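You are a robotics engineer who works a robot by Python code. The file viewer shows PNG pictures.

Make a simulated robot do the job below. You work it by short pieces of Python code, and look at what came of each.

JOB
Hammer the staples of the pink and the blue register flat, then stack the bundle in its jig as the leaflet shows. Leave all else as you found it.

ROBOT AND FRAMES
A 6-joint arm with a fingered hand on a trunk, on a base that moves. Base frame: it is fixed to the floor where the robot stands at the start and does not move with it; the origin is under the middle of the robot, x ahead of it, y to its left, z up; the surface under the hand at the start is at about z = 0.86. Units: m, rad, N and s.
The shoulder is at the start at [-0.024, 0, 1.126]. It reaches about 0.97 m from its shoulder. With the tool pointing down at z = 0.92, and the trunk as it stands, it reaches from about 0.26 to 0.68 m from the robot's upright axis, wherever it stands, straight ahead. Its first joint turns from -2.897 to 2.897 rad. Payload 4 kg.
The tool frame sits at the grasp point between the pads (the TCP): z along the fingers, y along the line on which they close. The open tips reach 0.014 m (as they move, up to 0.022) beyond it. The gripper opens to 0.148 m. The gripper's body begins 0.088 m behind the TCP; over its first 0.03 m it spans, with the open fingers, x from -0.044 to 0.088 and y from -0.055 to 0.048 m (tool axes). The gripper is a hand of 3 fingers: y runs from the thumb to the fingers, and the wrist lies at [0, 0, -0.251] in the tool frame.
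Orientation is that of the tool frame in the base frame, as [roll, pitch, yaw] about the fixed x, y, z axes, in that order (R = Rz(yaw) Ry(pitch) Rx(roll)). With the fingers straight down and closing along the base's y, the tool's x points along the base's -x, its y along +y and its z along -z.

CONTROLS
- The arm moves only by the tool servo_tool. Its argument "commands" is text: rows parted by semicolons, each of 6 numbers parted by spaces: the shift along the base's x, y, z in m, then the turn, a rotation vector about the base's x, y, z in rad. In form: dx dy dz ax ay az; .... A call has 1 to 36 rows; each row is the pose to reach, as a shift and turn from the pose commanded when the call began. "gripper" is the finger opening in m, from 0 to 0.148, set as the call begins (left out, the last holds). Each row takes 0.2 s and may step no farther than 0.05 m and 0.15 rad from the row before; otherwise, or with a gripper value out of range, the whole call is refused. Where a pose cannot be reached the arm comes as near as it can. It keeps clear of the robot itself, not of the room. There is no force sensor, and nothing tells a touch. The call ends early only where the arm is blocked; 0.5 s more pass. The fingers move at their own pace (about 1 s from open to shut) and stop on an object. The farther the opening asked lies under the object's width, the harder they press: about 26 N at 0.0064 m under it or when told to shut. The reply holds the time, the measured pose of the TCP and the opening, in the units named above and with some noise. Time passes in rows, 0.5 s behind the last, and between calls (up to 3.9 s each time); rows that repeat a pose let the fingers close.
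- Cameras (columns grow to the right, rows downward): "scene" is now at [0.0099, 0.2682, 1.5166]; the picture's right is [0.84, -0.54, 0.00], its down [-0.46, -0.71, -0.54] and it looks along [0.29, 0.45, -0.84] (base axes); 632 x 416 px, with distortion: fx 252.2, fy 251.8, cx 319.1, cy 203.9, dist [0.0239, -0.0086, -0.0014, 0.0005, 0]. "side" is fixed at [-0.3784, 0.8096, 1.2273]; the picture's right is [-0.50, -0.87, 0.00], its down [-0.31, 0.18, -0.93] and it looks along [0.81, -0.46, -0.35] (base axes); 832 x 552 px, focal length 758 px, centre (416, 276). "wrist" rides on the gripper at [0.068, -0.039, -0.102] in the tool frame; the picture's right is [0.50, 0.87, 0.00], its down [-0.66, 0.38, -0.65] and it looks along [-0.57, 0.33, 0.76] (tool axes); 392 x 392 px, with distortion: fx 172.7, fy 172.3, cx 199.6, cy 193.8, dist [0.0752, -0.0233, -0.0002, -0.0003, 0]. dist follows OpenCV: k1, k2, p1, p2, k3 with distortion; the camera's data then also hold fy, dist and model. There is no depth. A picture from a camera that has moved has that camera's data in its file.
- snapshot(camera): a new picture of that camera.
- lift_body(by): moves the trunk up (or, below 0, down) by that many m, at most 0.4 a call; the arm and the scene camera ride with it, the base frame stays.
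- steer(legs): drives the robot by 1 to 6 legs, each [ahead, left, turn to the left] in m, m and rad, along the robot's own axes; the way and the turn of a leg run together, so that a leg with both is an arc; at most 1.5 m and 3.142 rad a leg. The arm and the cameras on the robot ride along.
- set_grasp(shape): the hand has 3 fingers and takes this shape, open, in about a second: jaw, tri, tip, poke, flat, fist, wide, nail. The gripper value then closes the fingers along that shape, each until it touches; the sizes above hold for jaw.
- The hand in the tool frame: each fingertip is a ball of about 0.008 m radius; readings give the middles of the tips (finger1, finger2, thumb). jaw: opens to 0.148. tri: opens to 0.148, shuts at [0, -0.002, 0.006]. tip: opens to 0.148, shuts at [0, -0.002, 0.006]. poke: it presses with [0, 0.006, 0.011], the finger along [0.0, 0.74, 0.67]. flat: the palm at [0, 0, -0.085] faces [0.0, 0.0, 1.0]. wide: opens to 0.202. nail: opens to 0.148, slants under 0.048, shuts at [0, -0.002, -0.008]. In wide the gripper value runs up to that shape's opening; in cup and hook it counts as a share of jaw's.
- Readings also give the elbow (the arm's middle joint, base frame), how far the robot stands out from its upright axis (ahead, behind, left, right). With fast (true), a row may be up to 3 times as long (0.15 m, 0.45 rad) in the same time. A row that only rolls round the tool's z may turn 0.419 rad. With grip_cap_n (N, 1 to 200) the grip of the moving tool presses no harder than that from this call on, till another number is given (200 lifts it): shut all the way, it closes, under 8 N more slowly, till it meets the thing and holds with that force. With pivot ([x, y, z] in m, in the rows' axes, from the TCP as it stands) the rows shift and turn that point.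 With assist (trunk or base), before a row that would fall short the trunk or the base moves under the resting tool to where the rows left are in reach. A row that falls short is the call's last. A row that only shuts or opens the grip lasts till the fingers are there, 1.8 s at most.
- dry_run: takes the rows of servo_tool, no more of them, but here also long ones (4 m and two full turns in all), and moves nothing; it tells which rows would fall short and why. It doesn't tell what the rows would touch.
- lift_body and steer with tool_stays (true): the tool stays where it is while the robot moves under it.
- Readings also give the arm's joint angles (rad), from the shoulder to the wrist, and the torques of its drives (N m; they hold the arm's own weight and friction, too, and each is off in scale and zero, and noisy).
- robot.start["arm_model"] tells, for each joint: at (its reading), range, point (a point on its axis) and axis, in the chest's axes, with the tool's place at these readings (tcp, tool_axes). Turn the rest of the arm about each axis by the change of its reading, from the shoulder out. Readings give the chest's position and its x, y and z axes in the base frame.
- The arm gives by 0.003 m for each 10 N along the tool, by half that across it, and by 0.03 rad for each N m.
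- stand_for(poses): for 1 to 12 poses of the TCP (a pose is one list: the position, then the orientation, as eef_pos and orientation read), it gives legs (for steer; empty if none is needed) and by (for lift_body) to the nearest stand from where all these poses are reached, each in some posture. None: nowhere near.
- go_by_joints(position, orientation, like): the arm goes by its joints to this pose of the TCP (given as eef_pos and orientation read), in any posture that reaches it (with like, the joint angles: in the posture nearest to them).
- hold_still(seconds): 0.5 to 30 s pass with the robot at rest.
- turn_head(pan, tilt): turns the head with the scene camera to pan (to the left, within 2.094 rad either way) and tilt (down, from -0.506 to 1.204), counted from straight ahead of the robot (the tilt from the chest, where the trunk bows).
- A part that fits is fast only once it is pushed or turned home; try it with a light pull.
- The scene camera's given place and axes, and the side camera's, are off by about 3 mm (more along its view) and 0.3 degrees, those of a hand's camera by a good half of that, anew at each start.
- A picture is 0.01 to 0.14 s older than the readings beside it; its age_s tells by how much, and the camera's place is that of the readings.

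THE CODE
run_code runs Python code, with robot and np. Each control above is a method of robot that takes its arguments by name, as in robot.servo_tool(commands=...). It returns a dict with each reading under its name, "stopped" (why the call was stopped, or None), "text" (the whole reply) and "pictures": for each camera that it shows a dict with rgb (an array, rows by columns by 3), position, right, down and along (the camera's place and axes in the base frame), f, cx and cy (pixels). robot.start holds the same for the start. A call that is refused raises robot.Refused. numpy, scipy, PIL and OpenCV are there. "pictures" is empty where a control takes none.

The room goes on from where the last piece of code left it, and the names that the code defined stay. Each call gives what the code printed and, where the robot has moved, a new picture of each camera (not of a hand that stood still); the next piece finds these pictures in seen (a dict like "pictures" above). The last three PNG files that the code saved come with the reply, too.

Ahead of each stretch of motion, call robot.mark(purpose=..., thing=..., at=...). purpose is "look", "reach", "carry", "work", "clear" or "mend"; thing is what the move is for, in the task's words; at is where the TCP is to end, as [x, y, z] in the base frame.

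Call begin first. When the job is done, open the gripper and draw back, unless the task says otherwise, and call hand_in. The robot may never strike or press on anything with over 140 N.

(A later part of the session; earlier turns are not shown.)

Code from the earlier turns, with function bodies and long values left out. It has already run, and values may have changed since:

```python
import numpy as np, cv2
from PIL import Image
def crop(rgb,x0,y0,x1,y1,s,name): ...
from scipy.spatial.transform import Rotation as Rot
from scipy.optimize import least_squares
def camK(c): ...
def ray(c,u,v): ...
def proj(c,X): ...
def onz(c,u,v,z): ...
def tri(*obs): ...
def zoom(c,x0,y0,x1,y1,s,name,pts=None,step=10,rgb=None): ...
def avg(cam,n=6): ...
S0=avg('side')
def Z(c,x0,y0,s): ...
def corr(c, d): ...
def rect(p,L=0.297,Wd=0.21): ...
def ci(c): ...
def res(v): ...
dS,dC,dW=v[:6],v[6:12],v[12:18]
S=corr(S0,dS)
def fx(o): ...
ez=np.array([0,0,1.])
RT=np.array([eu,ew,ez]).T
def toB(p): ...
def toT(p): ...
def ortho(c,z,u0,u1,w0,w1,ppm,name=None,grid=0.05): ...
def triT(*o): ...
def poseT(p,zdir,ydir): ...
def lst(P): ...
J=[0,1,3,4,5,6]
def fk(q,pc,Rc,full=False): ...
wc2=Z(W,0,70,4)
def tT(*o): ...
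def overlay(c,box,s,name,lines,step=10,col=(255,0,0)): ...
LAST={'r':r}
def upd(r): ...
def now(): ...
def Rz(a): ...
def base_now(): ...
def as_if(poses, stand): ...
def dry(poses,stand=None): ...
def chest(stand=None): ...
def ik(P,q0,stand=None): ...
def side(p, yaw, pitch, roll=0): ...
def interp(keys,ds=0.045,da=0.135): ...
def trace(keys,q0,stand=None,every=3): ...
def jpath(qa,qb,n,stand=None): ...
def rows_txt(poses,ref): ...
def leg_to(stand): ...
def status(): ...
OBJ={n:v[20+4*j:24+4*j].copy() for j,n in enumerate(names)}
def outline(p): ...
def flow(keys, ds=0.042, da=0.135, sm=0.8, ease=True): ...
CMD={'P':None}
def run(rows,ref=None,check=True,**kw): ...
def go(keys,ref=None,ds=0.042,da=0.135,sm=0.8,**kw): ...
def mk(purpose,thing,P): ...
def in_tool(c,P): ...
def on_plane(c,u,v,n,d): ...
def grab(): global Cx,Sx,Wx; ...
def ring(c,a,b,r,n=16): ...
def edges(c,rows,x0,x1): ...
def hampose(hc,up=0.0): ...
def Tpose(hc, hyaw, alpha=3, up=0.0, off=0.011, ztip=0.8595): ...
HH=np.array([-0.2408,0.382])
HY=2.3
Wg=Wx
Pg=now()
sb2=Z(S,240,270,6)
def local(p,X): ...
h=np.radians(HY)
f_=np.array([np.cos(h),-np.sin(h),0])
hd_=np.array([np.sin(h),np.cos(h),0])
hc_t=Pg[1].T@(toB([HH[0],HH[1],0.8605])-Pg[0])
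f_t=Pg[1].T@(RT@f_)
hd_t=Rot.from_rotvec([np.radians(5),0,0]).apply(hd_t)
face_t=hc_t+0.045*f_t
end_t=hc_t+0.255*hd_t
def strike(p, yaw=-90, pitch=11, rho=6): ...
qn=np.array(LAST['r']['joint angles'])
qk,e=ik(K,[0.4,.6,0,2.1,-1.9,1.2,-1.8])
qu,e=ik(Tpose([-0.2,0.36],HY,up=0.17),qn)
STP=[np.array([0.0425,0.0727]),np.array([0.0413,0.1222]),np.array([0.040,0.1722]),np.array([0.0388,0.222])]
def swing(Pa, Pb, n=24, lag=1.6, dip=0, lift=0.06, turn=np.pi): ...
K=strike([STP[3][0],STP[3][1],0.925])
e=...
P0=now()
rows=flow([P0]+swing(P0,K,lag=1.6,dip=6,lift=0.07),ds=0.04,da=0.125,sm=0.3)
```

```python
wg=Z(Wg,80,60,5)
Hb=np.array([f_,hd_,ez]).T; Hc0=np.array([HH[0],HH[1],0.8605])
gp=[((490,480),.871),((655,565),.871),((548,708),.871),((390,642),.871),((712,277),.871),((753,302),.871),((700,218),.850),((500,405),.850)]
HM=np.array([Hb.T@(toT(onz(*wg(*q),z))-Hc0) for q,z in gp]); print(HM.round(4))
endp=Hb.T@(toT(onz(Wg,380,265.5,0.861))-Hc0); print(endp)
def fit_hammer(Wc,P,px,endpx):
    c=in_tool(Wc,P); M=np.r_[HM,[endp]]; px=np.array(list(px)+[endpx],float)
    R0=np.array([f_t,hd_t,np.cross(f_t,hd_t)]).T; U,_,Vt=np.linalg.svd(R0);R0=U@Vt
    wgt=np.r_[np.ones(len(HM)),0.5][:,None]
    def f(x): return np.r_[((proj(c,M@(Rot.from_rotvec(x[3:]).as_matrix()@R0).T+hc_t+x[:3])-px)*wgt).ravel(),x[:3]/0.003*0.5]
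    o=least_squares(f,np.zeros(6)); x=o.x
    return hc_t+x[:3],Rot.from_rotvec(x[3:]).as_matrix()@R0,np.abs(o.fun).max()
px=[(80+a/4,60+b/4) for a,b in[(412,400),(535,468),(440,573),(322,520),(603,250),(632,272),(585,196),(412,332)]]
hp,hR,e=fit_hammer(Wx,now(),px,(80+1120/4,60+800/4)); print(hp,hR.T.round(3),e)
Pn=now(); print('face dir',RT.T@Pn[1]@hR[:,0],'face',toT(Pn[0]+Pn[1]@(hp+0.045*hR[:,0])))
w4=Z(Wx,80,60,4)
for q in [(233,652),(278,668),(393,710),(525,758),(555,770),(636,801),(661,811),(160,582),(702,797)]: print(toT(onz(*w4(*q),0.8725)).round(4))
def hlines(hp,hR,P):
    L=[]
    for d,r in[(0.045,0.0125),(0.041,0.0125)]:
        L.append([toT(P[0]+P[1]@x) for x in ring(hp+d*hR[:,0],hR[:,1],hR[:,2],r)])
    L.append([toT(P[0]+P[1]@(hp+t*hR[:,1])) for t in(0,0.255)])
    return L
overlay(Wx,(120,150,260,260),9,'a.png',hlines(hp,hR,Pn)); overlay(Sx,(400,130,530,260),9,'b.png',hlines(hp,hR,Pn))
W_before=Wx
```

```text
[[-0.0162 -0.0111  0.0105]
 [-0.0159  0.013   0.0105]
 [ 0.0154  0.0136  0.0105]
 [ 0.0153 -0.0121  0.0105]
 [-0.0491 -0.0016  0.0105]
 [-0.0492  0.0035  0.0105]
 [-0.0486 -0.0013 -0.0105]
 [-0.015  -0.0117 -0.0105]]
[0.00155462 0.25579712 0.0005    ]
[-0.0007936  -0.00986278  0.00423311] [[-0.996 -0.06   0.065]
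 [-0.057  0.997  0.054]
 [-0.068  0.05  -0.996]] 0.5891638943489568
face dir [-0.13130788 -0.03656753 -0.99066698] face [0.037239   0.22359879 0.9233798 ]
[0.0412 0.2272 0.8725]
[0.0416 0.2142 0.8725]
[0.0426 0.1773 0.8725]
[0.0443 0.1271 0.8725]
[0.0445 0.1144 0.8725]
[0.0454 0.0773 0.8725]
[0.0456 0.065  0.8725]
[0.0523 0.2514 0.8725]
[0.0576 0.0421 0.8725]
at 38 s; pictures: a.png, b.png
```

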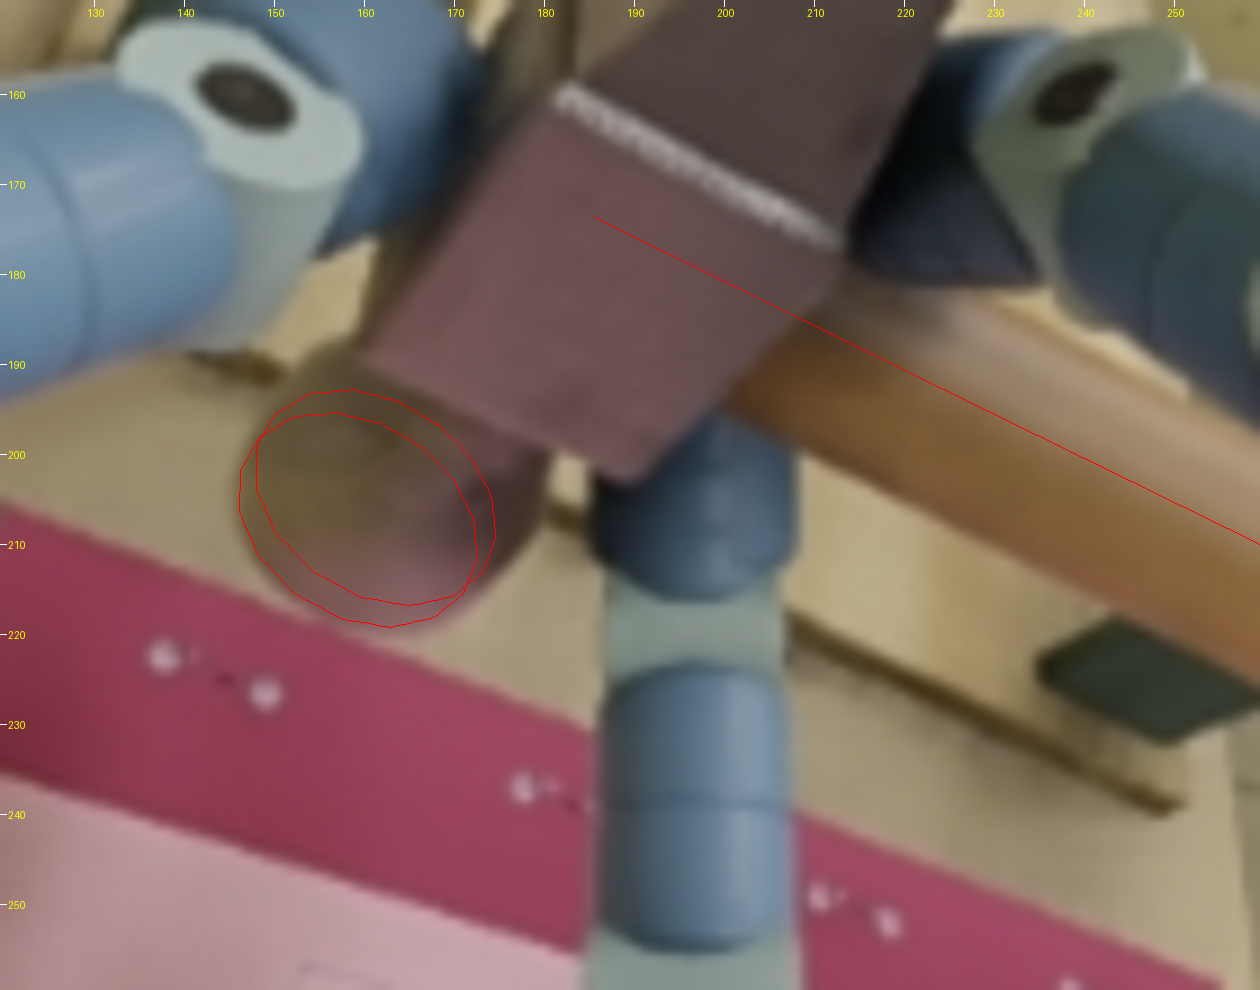

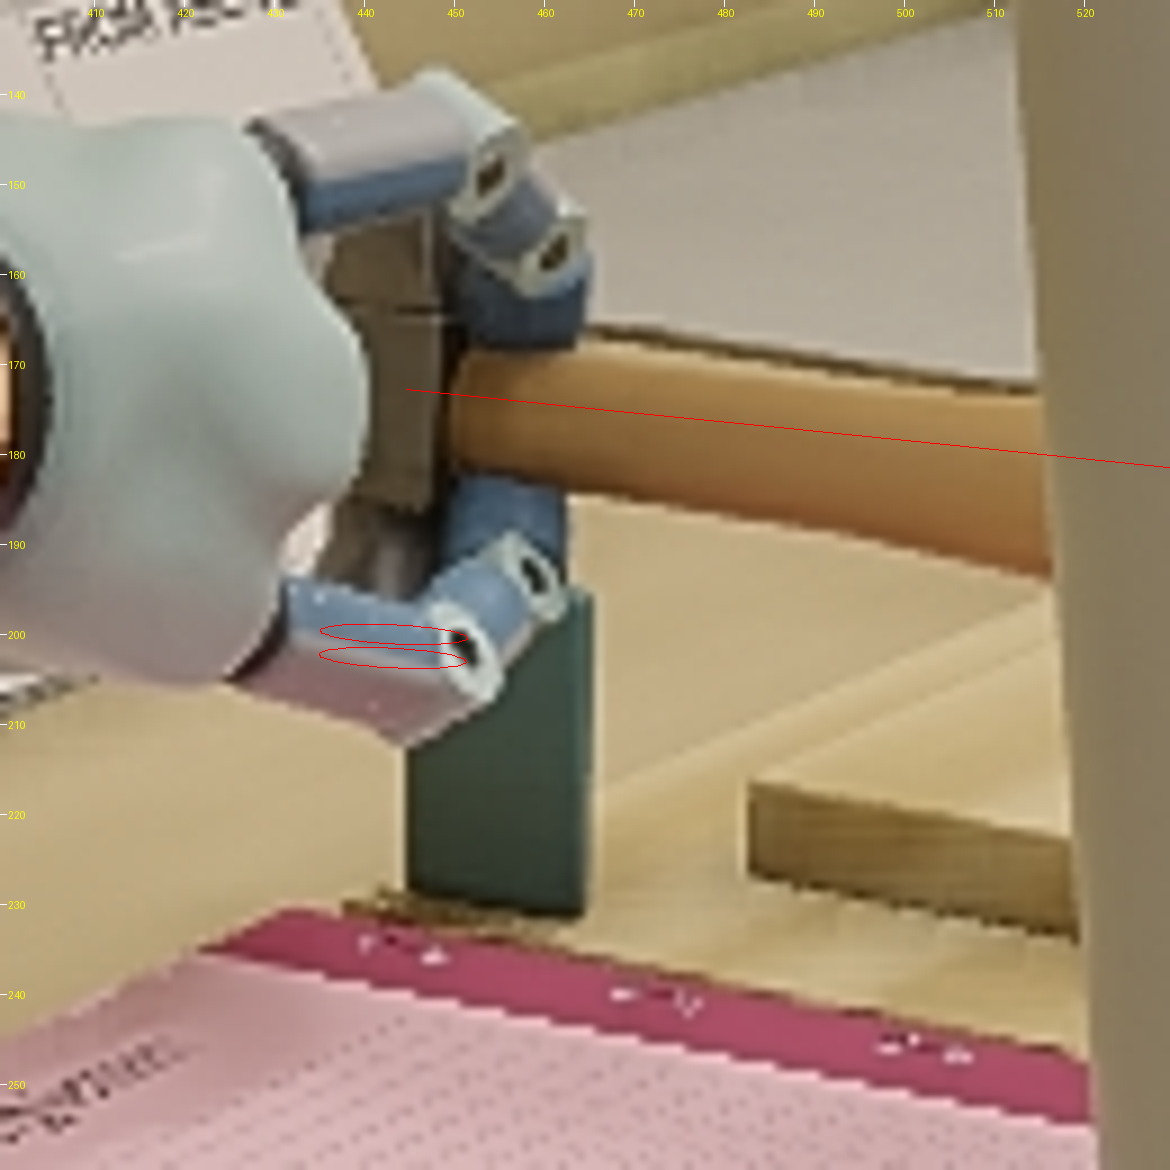

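```python
STP=[np.array([0.0445,0.072]),np.array([0.0433,0.1215]),np.array([0.042,0.172]),np.array([0.041,0.2213])]
face_t=hp+0.043*hR[:,0]
def sp(xy,z,yaw=-90,pitch=12,rho=8): return strike([xy[0]-0.003,xy[1],z],yaw,pitch,rho)
ZS=0.871+0.002   # face centre when its low rim meets the paper
def blow(xy,high=0.08,over=0.005,hold=1,nxt=None,rest=0.05,zs=None,**k):
    zs=ZS if zs is None else zs
    up=sp(xy,zs+high,**k); dn=sp(xy,zs-over,**k); end=sp(xy if nxt is None else nxt,zs+rest,**k)
    return [up,up,dn]+[dn]*hold+[sp(xy,zs+rest,**k)]+([end] if nxt is not None else [])
mk("work","staples of the pink register",sp(STP[3],ZS))
run(blow(STP[3]),fast=True)
grab()
zoom(W_before,120,190,260,275,9,'a.png');zoom(Wx,120,190,260,275,9,'b.png');zoom(Sx,415,215,525,265,10,'c.png')
```

```text
t 39.1 stopped None | TCP [0.0395 0.2161 0.9652] z [ 0.979  0.002 -0.205] y [ 0.032 -0.989  0.141] | grip 0.0342 [[0.0171, 0.0109, 0.0054], [-0.0135, 0.0094, 0.0047], [0.0005, -0.0278, 0.0054]]
  base [-0.404 -0.197] 0.006 q [0.417, 0.789, 0.0, 1.857, -1.868, 1.182, -2.066] tau [2.26, -21.43, -0.07, -5.97, -0.7, 2.05, -0.27] chest z 1.1293
at 39 s; pictures: scene, wrist, side, a.png, b.png, c.png
```

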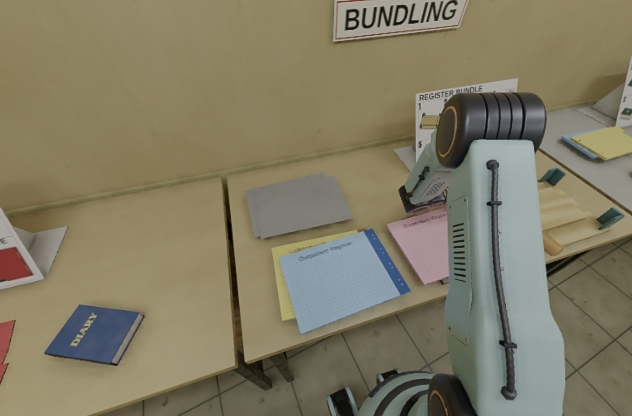

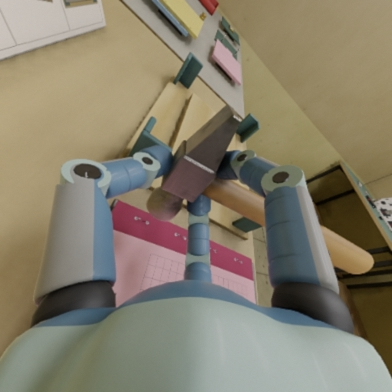

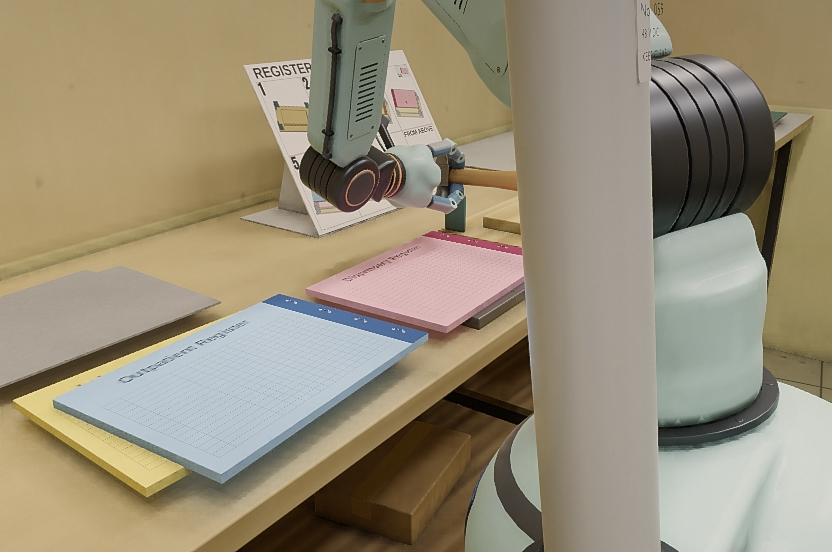

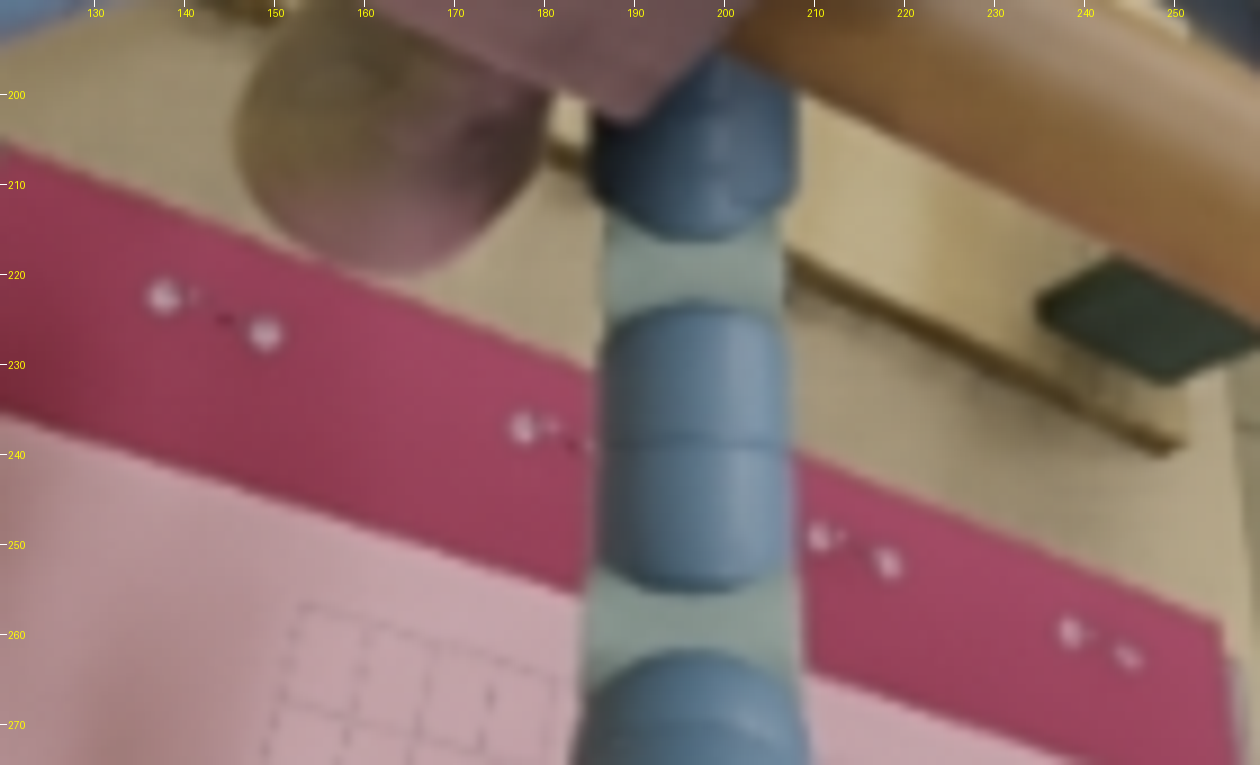

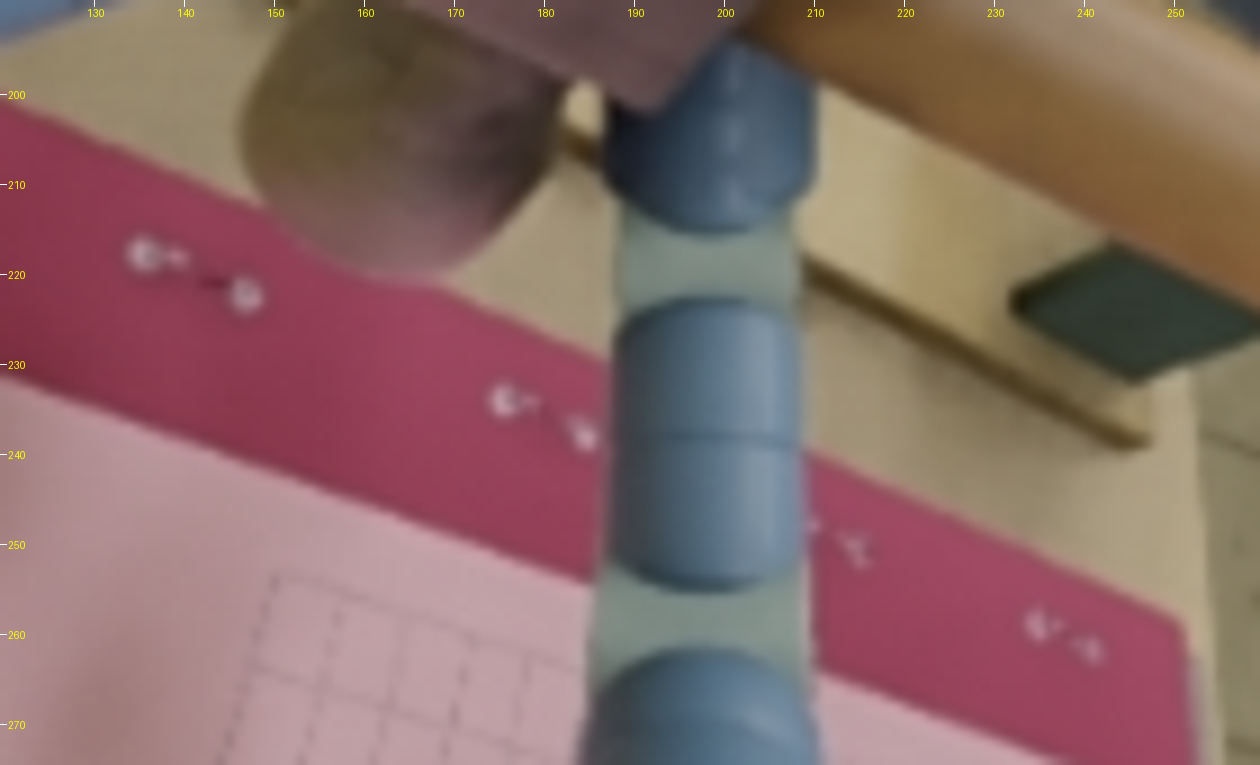

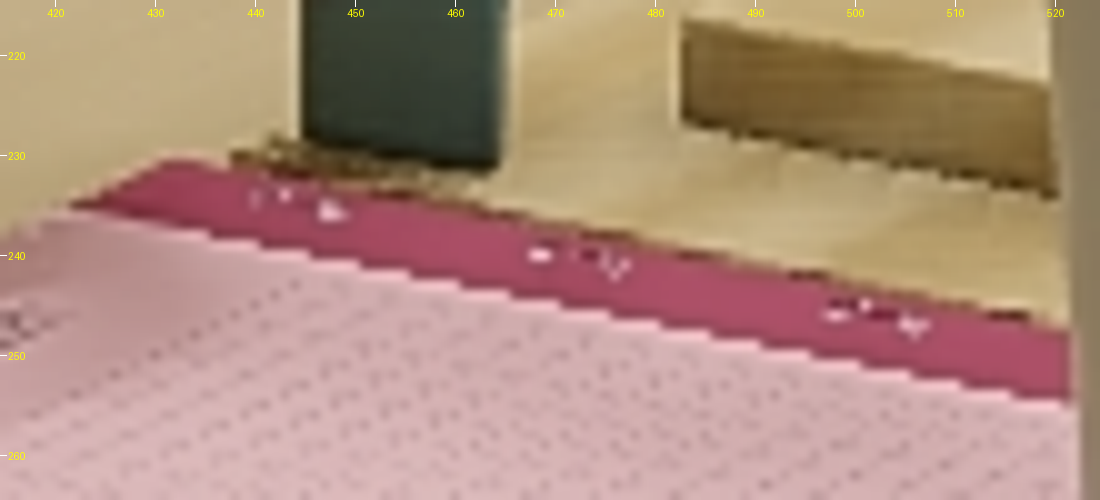

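```python
W_1=Wx;S_1=Sx
face_t=face_t+np.array([0.0015,0,0])
run(blow(STP[3],high=0.12,over=0.008),fast=True)
grab()
def strip(cs,box,s,name):
    x0,y0,x1,y1=box
    ims=[np.array(Image.fromarray(c['rgb'][y0:y1,x0:x1]).resize(((x1-x0)*s,(y1-y0)*s),Image.BICUBIC)) for c in cs]
    Image.fromarray(np.concatenate(ims,0)).save(name)
strip([W_before,W_1,Wx],(122,205,195,245),12,'a.png'); strip([S0,S_1,Sx],(425,226,515,254),13,'b.png')
```

```text
t 40.6 stopped None | TCP [0.0417 0.2104 0.9686] z [ 0.977 -0.004 -0.211] y [ 0.026 -0.99   0.138] | grip 0.0342 [[0.0165, 0.0111, 0.0059], [-0.0132, 0.0095, 0.0048], [0.0005, -0.0278, 0.0054]]
  base [-0.404 -0.197] 0.006 q [0.426, 0.775, 0.0, 1.871, -1.871, 1.176, -2.059] tau [1.97, -21.32, 0.04, -5.99, -0.68, 2.08, -0.2] chest z 1.1293
at 41 s; pictures: scene, wrist, side, a.png, b.png
```

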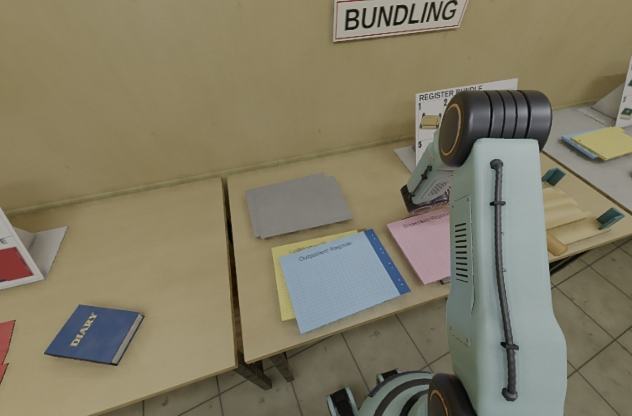

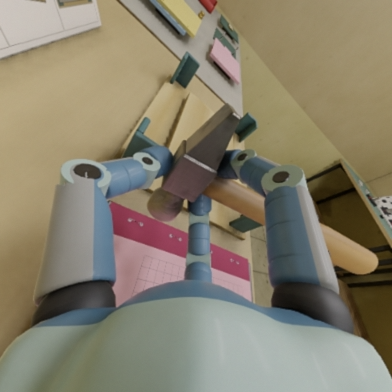

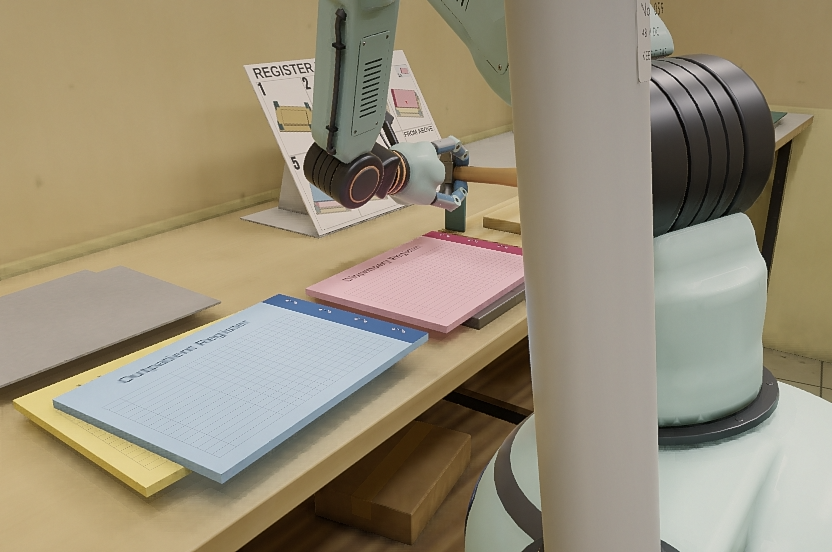

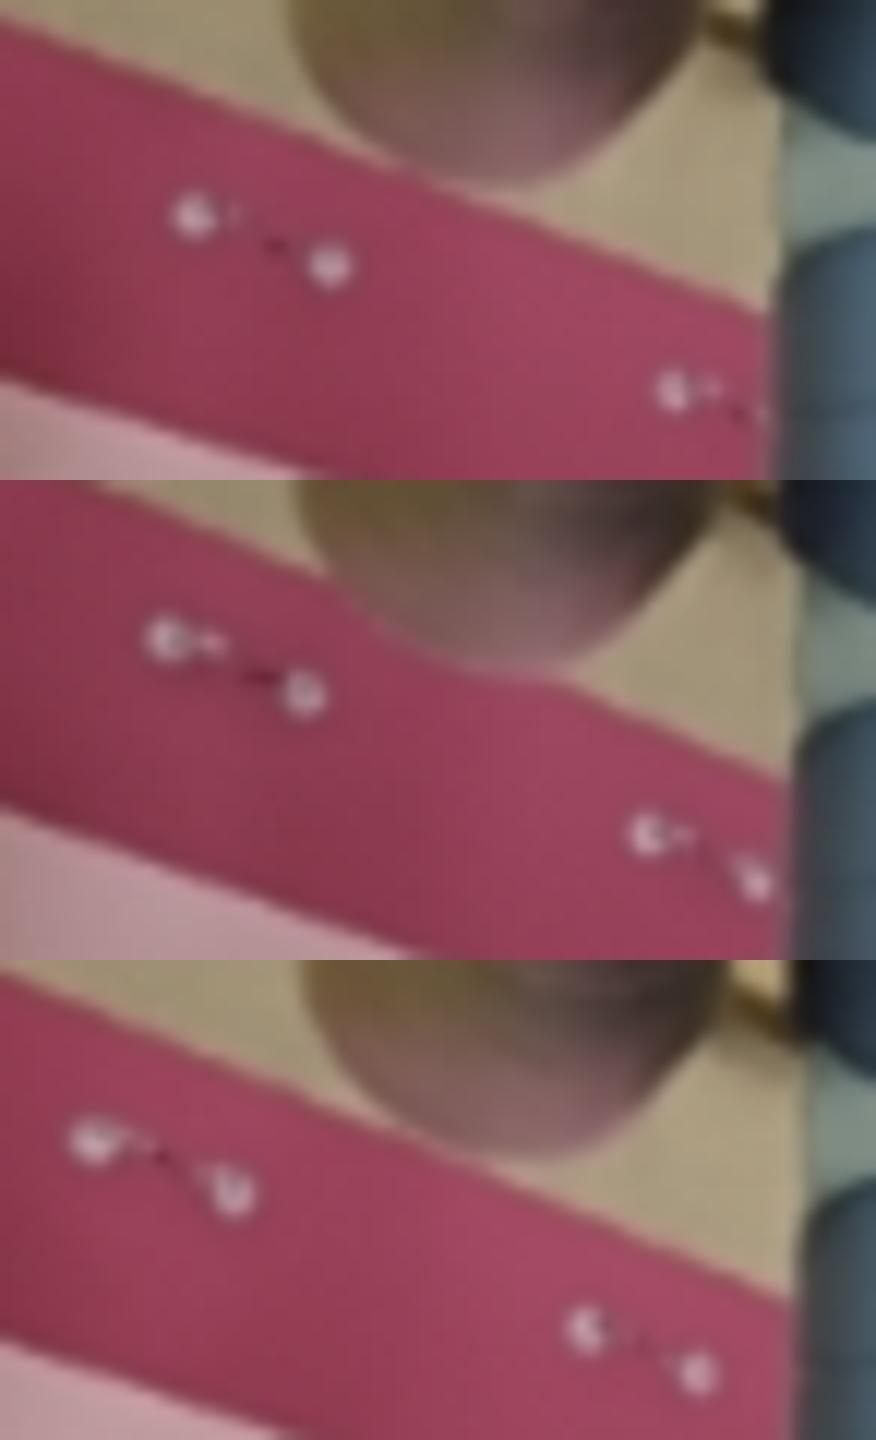

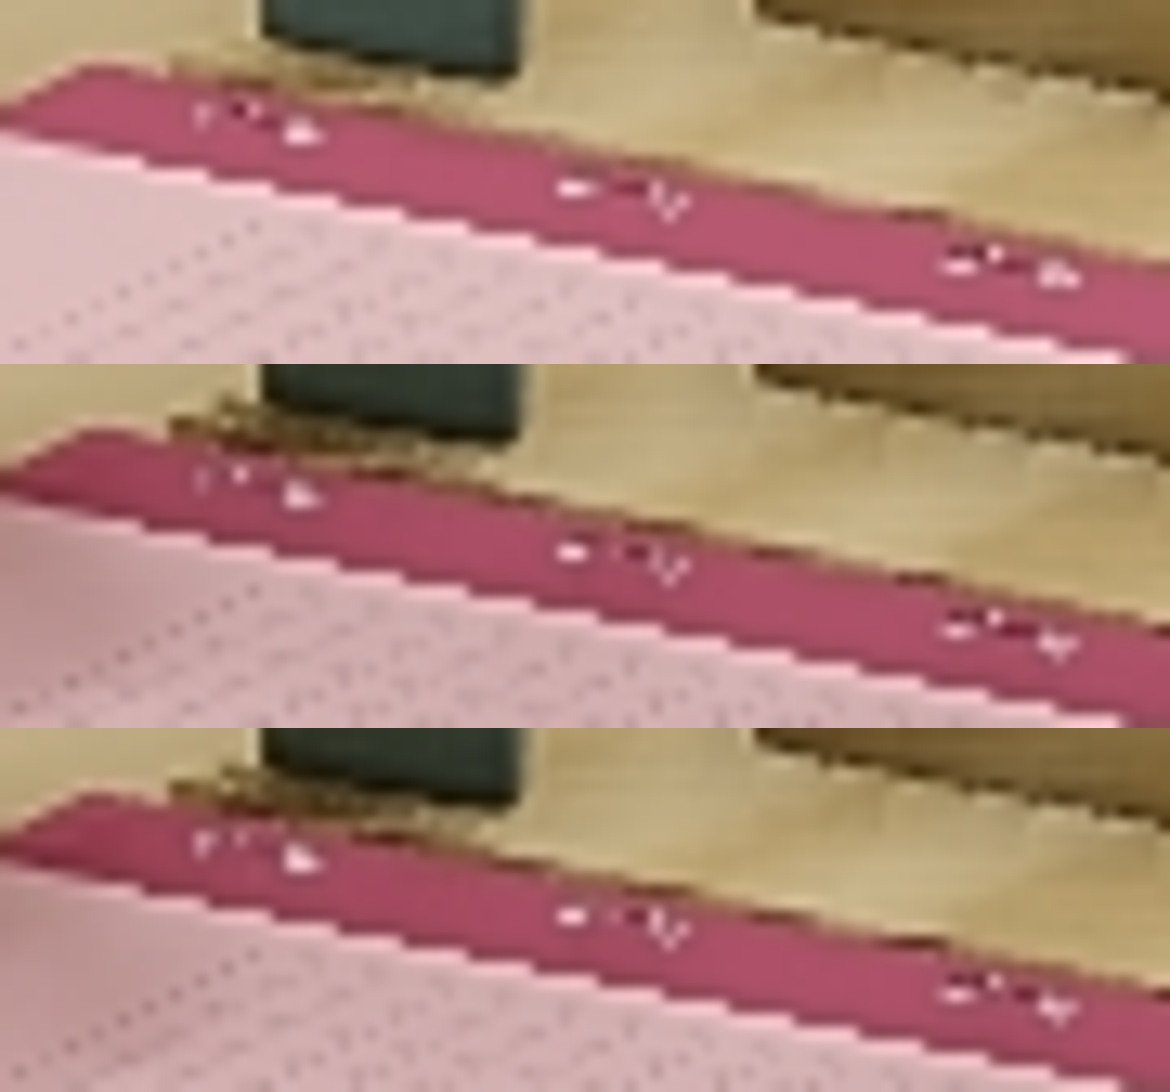

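```python
print('cmd',toT(CMD['P'][0]).round(4))
for i in range(3):
    r=robot.snapshot(camera='wrist'); print({k:r[k] for k in r if k in('time','eef_pos','joint angles','chest position')}, r['pictures']['wrist']['position'], r['pictures']['wrist']['age_s'])
print(r['text'])
Wy=corr(avg('wrist',16),dW)
ortho(Wy,0.871,0.015,0.065,0.05,0.26,6000,'a.png',grid=0.01)
ortho(W_before,0.871,0.015,0.065,0.05,0.26,6000,'b.png',grid=0.01)
ims=[ortho(c,0.871,0.015,0.065,0.05,0.26,6000,grid=0.01) for c in (W_before,W_1,Wy)]
Image.fromarray(np.concatenate([np.array(i) for i in ims],1)).save('a.png')
zoom(S0,270,290,420,340,9,'b.png')
```

```text
cmd [0.0402 0.2148 0.967 ]
{} [0.5694 0.3118 1.0517] 0.044
{} [0.5694 0.3118 1.0517] 0.044
{} [0.5694 0.3118 1.0517] 0.044
taken
at 41 s; pictures: a.png, b.png
```

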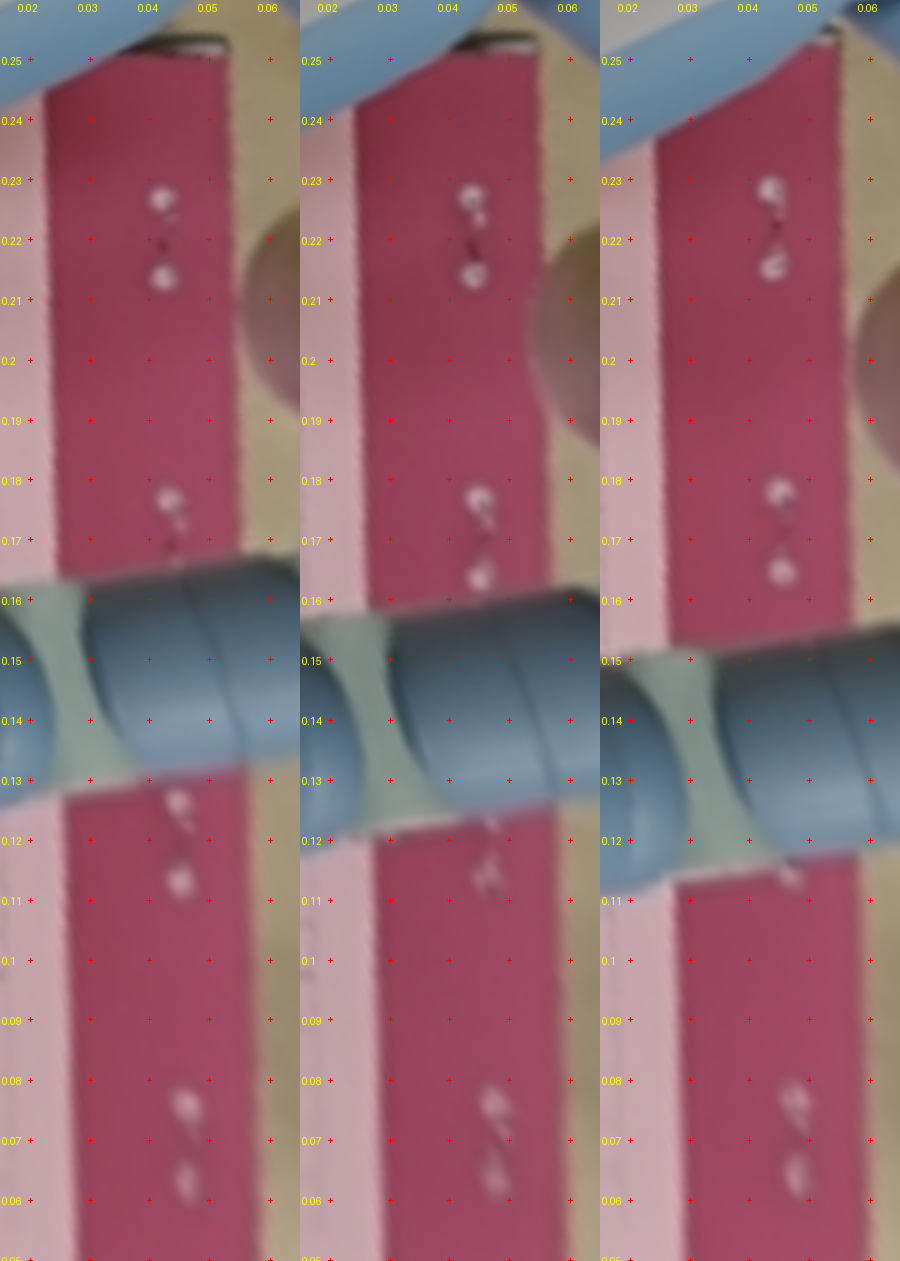

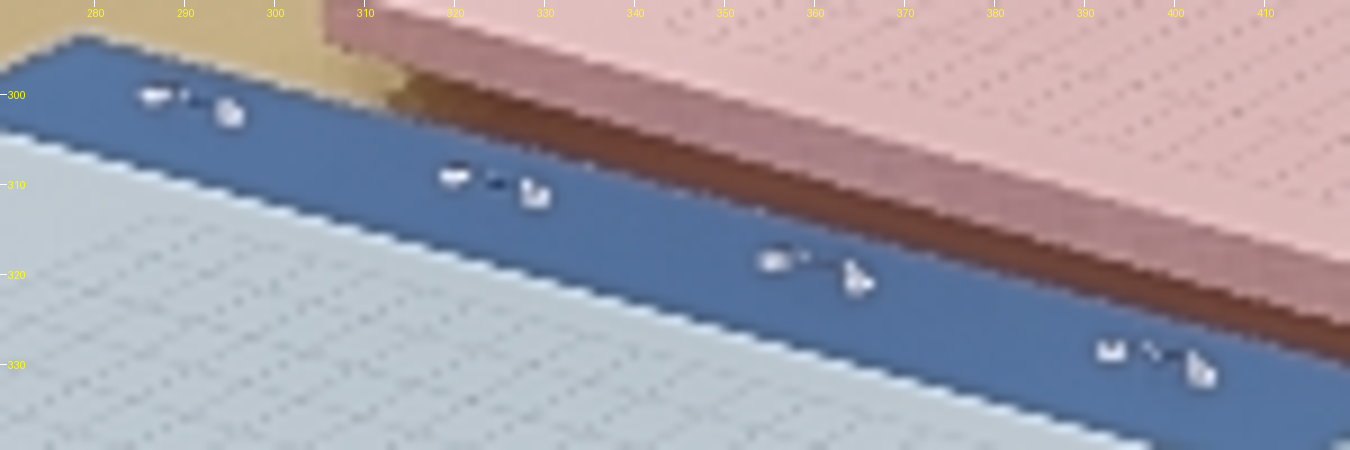

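```python
W_2=Wy;S_2=Sx
true_cmd=(CMD['P'][0]+RT@np.array([0.0007,-0.0013,0.0033]),CMD['P'][1])
up=sp(STP[3],ZS+0.12); dn=sp(STP[3],ZS-0.012)
r=run([up,up,dn,dn,up],ref=true_cmd,fast=True)
print('cmd',toT(up[0]).round(4)); Wm=corr(r['pictures']['wrist'],dW); print(Wm['age_s'])
r=upd(robot.hold_still(seconds=0.5)); status()
grab()
ims=[ortho(c,0.871,0.015,0.065,0.05,0.26,6000,grid=0.01) for c in (W_2,Wm,Wx)]
Image.fromarray(np.concatenate([np.array(i) for i in ims],1)).save('a.png')
strip([S0,S_2,Sx],(425,226,515,254),13,'b.png')
```

```text
t 42.1 stopped None | TCP [0.0418 0.2173 1.0434] z [ 0.978 -0.006 -0.209] y [ 0.023 -0.99   0.137] | grip 0.0349 [[0.0142, 0.0124, 0.0046], [-0.0164, 0.0072, 0.0043], [-0.0009, -0.0294, 0.0049]]
  base [-0.404 -0.197] 0.006 q [0.428, 0.621, 0.0, 1.881, -1.812, 1.134, -2.211] tau [1.29, -20.77, -0.13, -6.63, -0.93, 1.88, -0.2] chest z 1.1298
cmd [0.0402 0.2148 1.037 ]
Traceback (most recent call last):
  File "code37", line 6, in <module>
    print('cmd',toT(up[0]).round(4)); Wm=corr(r['pictures']['wrist'],dW); print(Wm['age_s'])
                                              ~~~~~~~~~~~~~^^^^^^^^^
KeyError: 'wrist'
at 42 s; pictures: scene, wrist, side
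```

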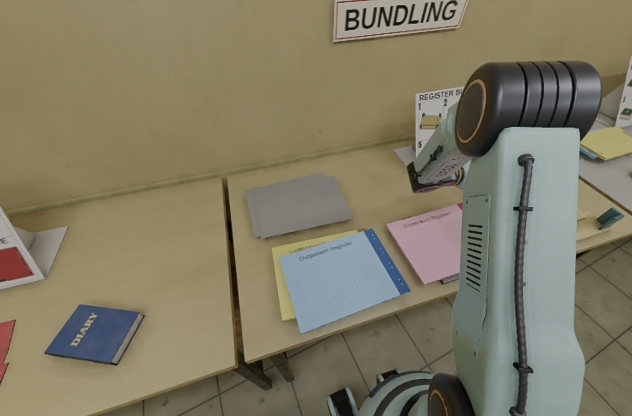

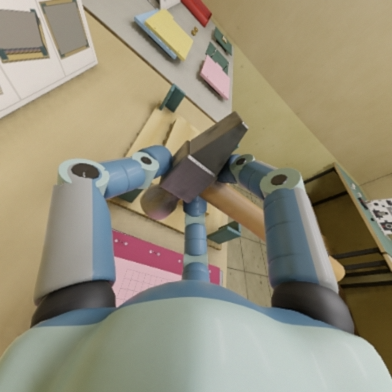

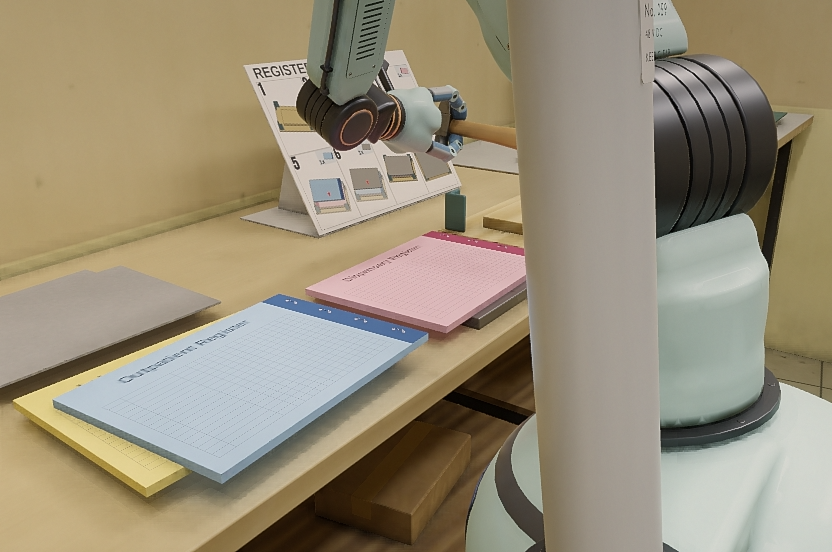

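```python
upd(robot.hold_still(seconds=0.5)); status()
grab()
strip([S0,S_2,Sx],(425,226,515,254),13,'b.png')
zoom(Wx,80,60,392,320,4,'a.png')
zoom(Sx,400,70,540,180,9,'c.png')
```

```text
t 42.6 stopped None | TCP [0.0432 0.2185 1.0421] z [ 0.978 -0.004 -0.208] y [ 0.025 -0.99   0.137] | grip 0.0349 [[0.015, 0.0127, 0.0053], [-0.0149, 0.0069, 0.006], [-0.0009, -0.0294, 0.0049]]
  base [-0.404 -0.197] 0.006 q [0.428, 0.623, 0.0, 1.878, -1.812, 1.138, -2.21] tau [1.83, -20.02, -0.14, -6.89, -1.06, 1.94, -0.16] chest z 1.1291
at 43 s; pictures: scene, wrist, side, b.png, a.png, c.png
```

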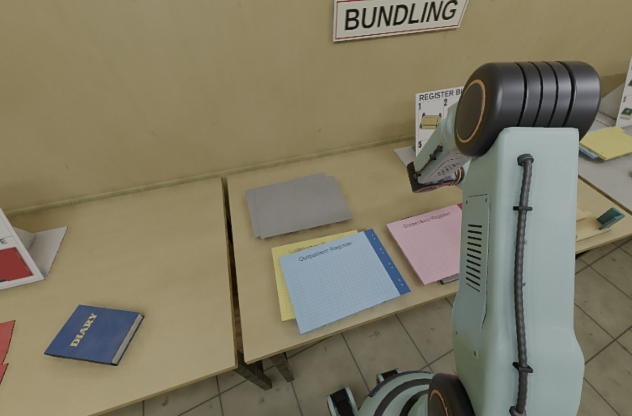

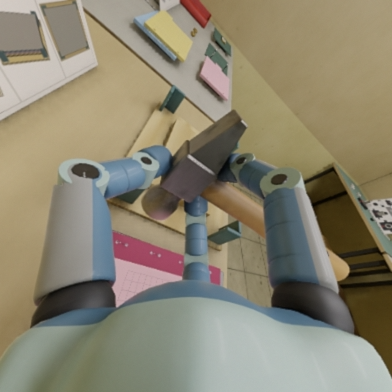

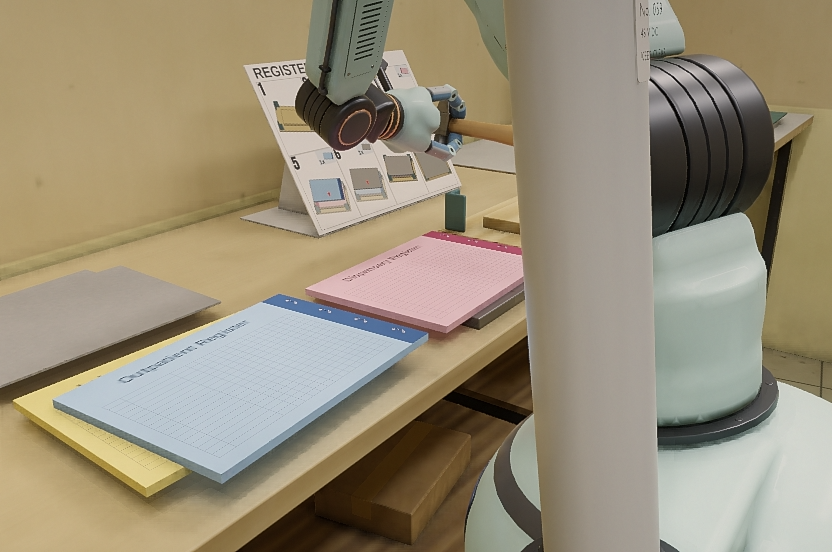

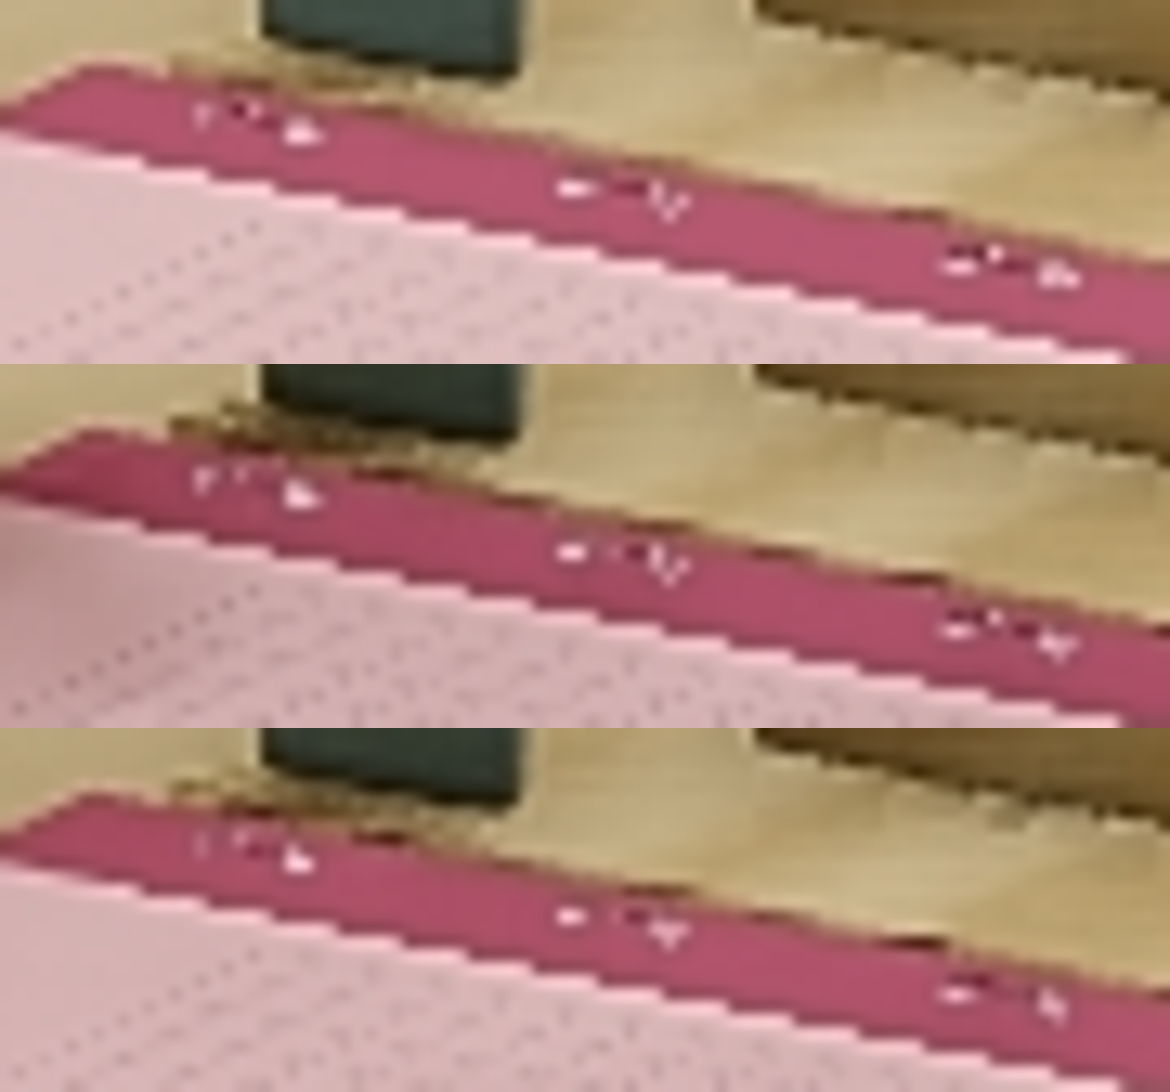

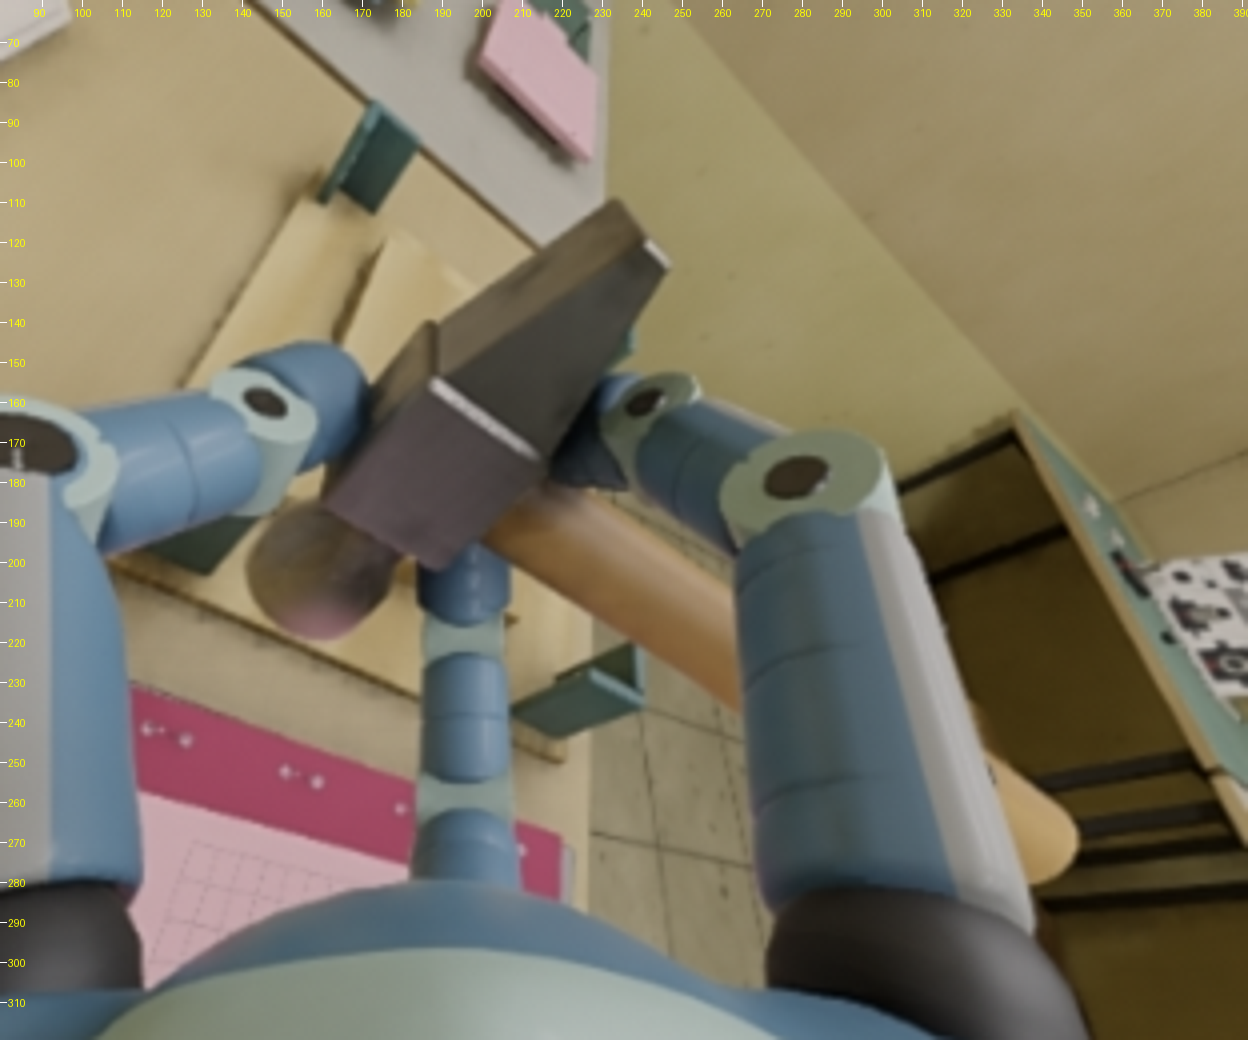

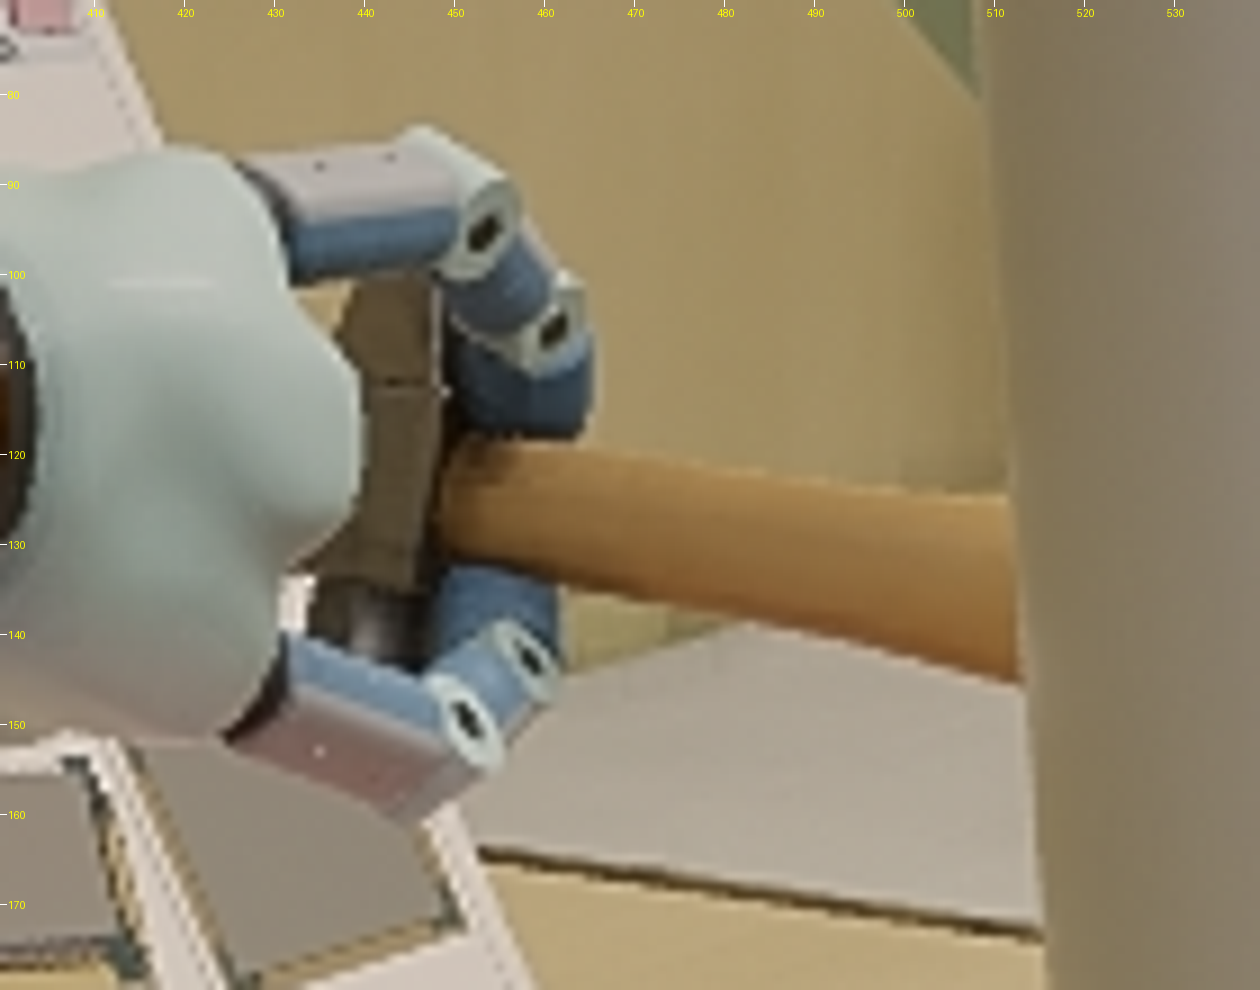

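```python
px=[(80+a/4,60+b/4) for a,b in[(433,380),(540,461),(440,572),(325,508),(645,241),(669,265),(616,198),(433,320)]]
hp,hR,e=fit_hammer(Wx,now(),px,(80+1045/4,60+842/4)); print(hp,hR.T.round(3),e)
Pn=now(); print('face dir',RT.T@Pn[1]@hR[:,0],'face',toT(Pn[0]+Pn[1]@(hp+0.046*hR[:,0])))
kn=Pn[0]+Pn[1]@np.array([-0.051,0.029,-0.035]); print('knuckle',toT(kn),proj(Sx,kn),(446.7,161.3))
Wy=corr(avg('wrist',24),dW); W_3=Wy; S_3=Sx
zoom(Wy,108,230,170,265,20,'a.png',step=5)
overlay(Wy,(120,150,260,260),9,'b.png',hlines(hp,hR,Pn))
```

```text
[ 0.00200466 -0.01076478  0.00371621] [[-0.987 -0.162 -0.011]
 [-0.162  0.986  0.037]
 [ 0.005  0.038 -0.999]] 2.4577993481878195
face dir [-0.21836172  0.02253978 -0.97560756] face [0.03697924 0.23050333 0.99691303]
knuckle [-8.00015060e-04  1.82863481e-01  1.00396624e+00] [[453.45889366 157.7517196 ]] (446.7, 161.3)
at 43 s; pictures: a.png, b.png
```

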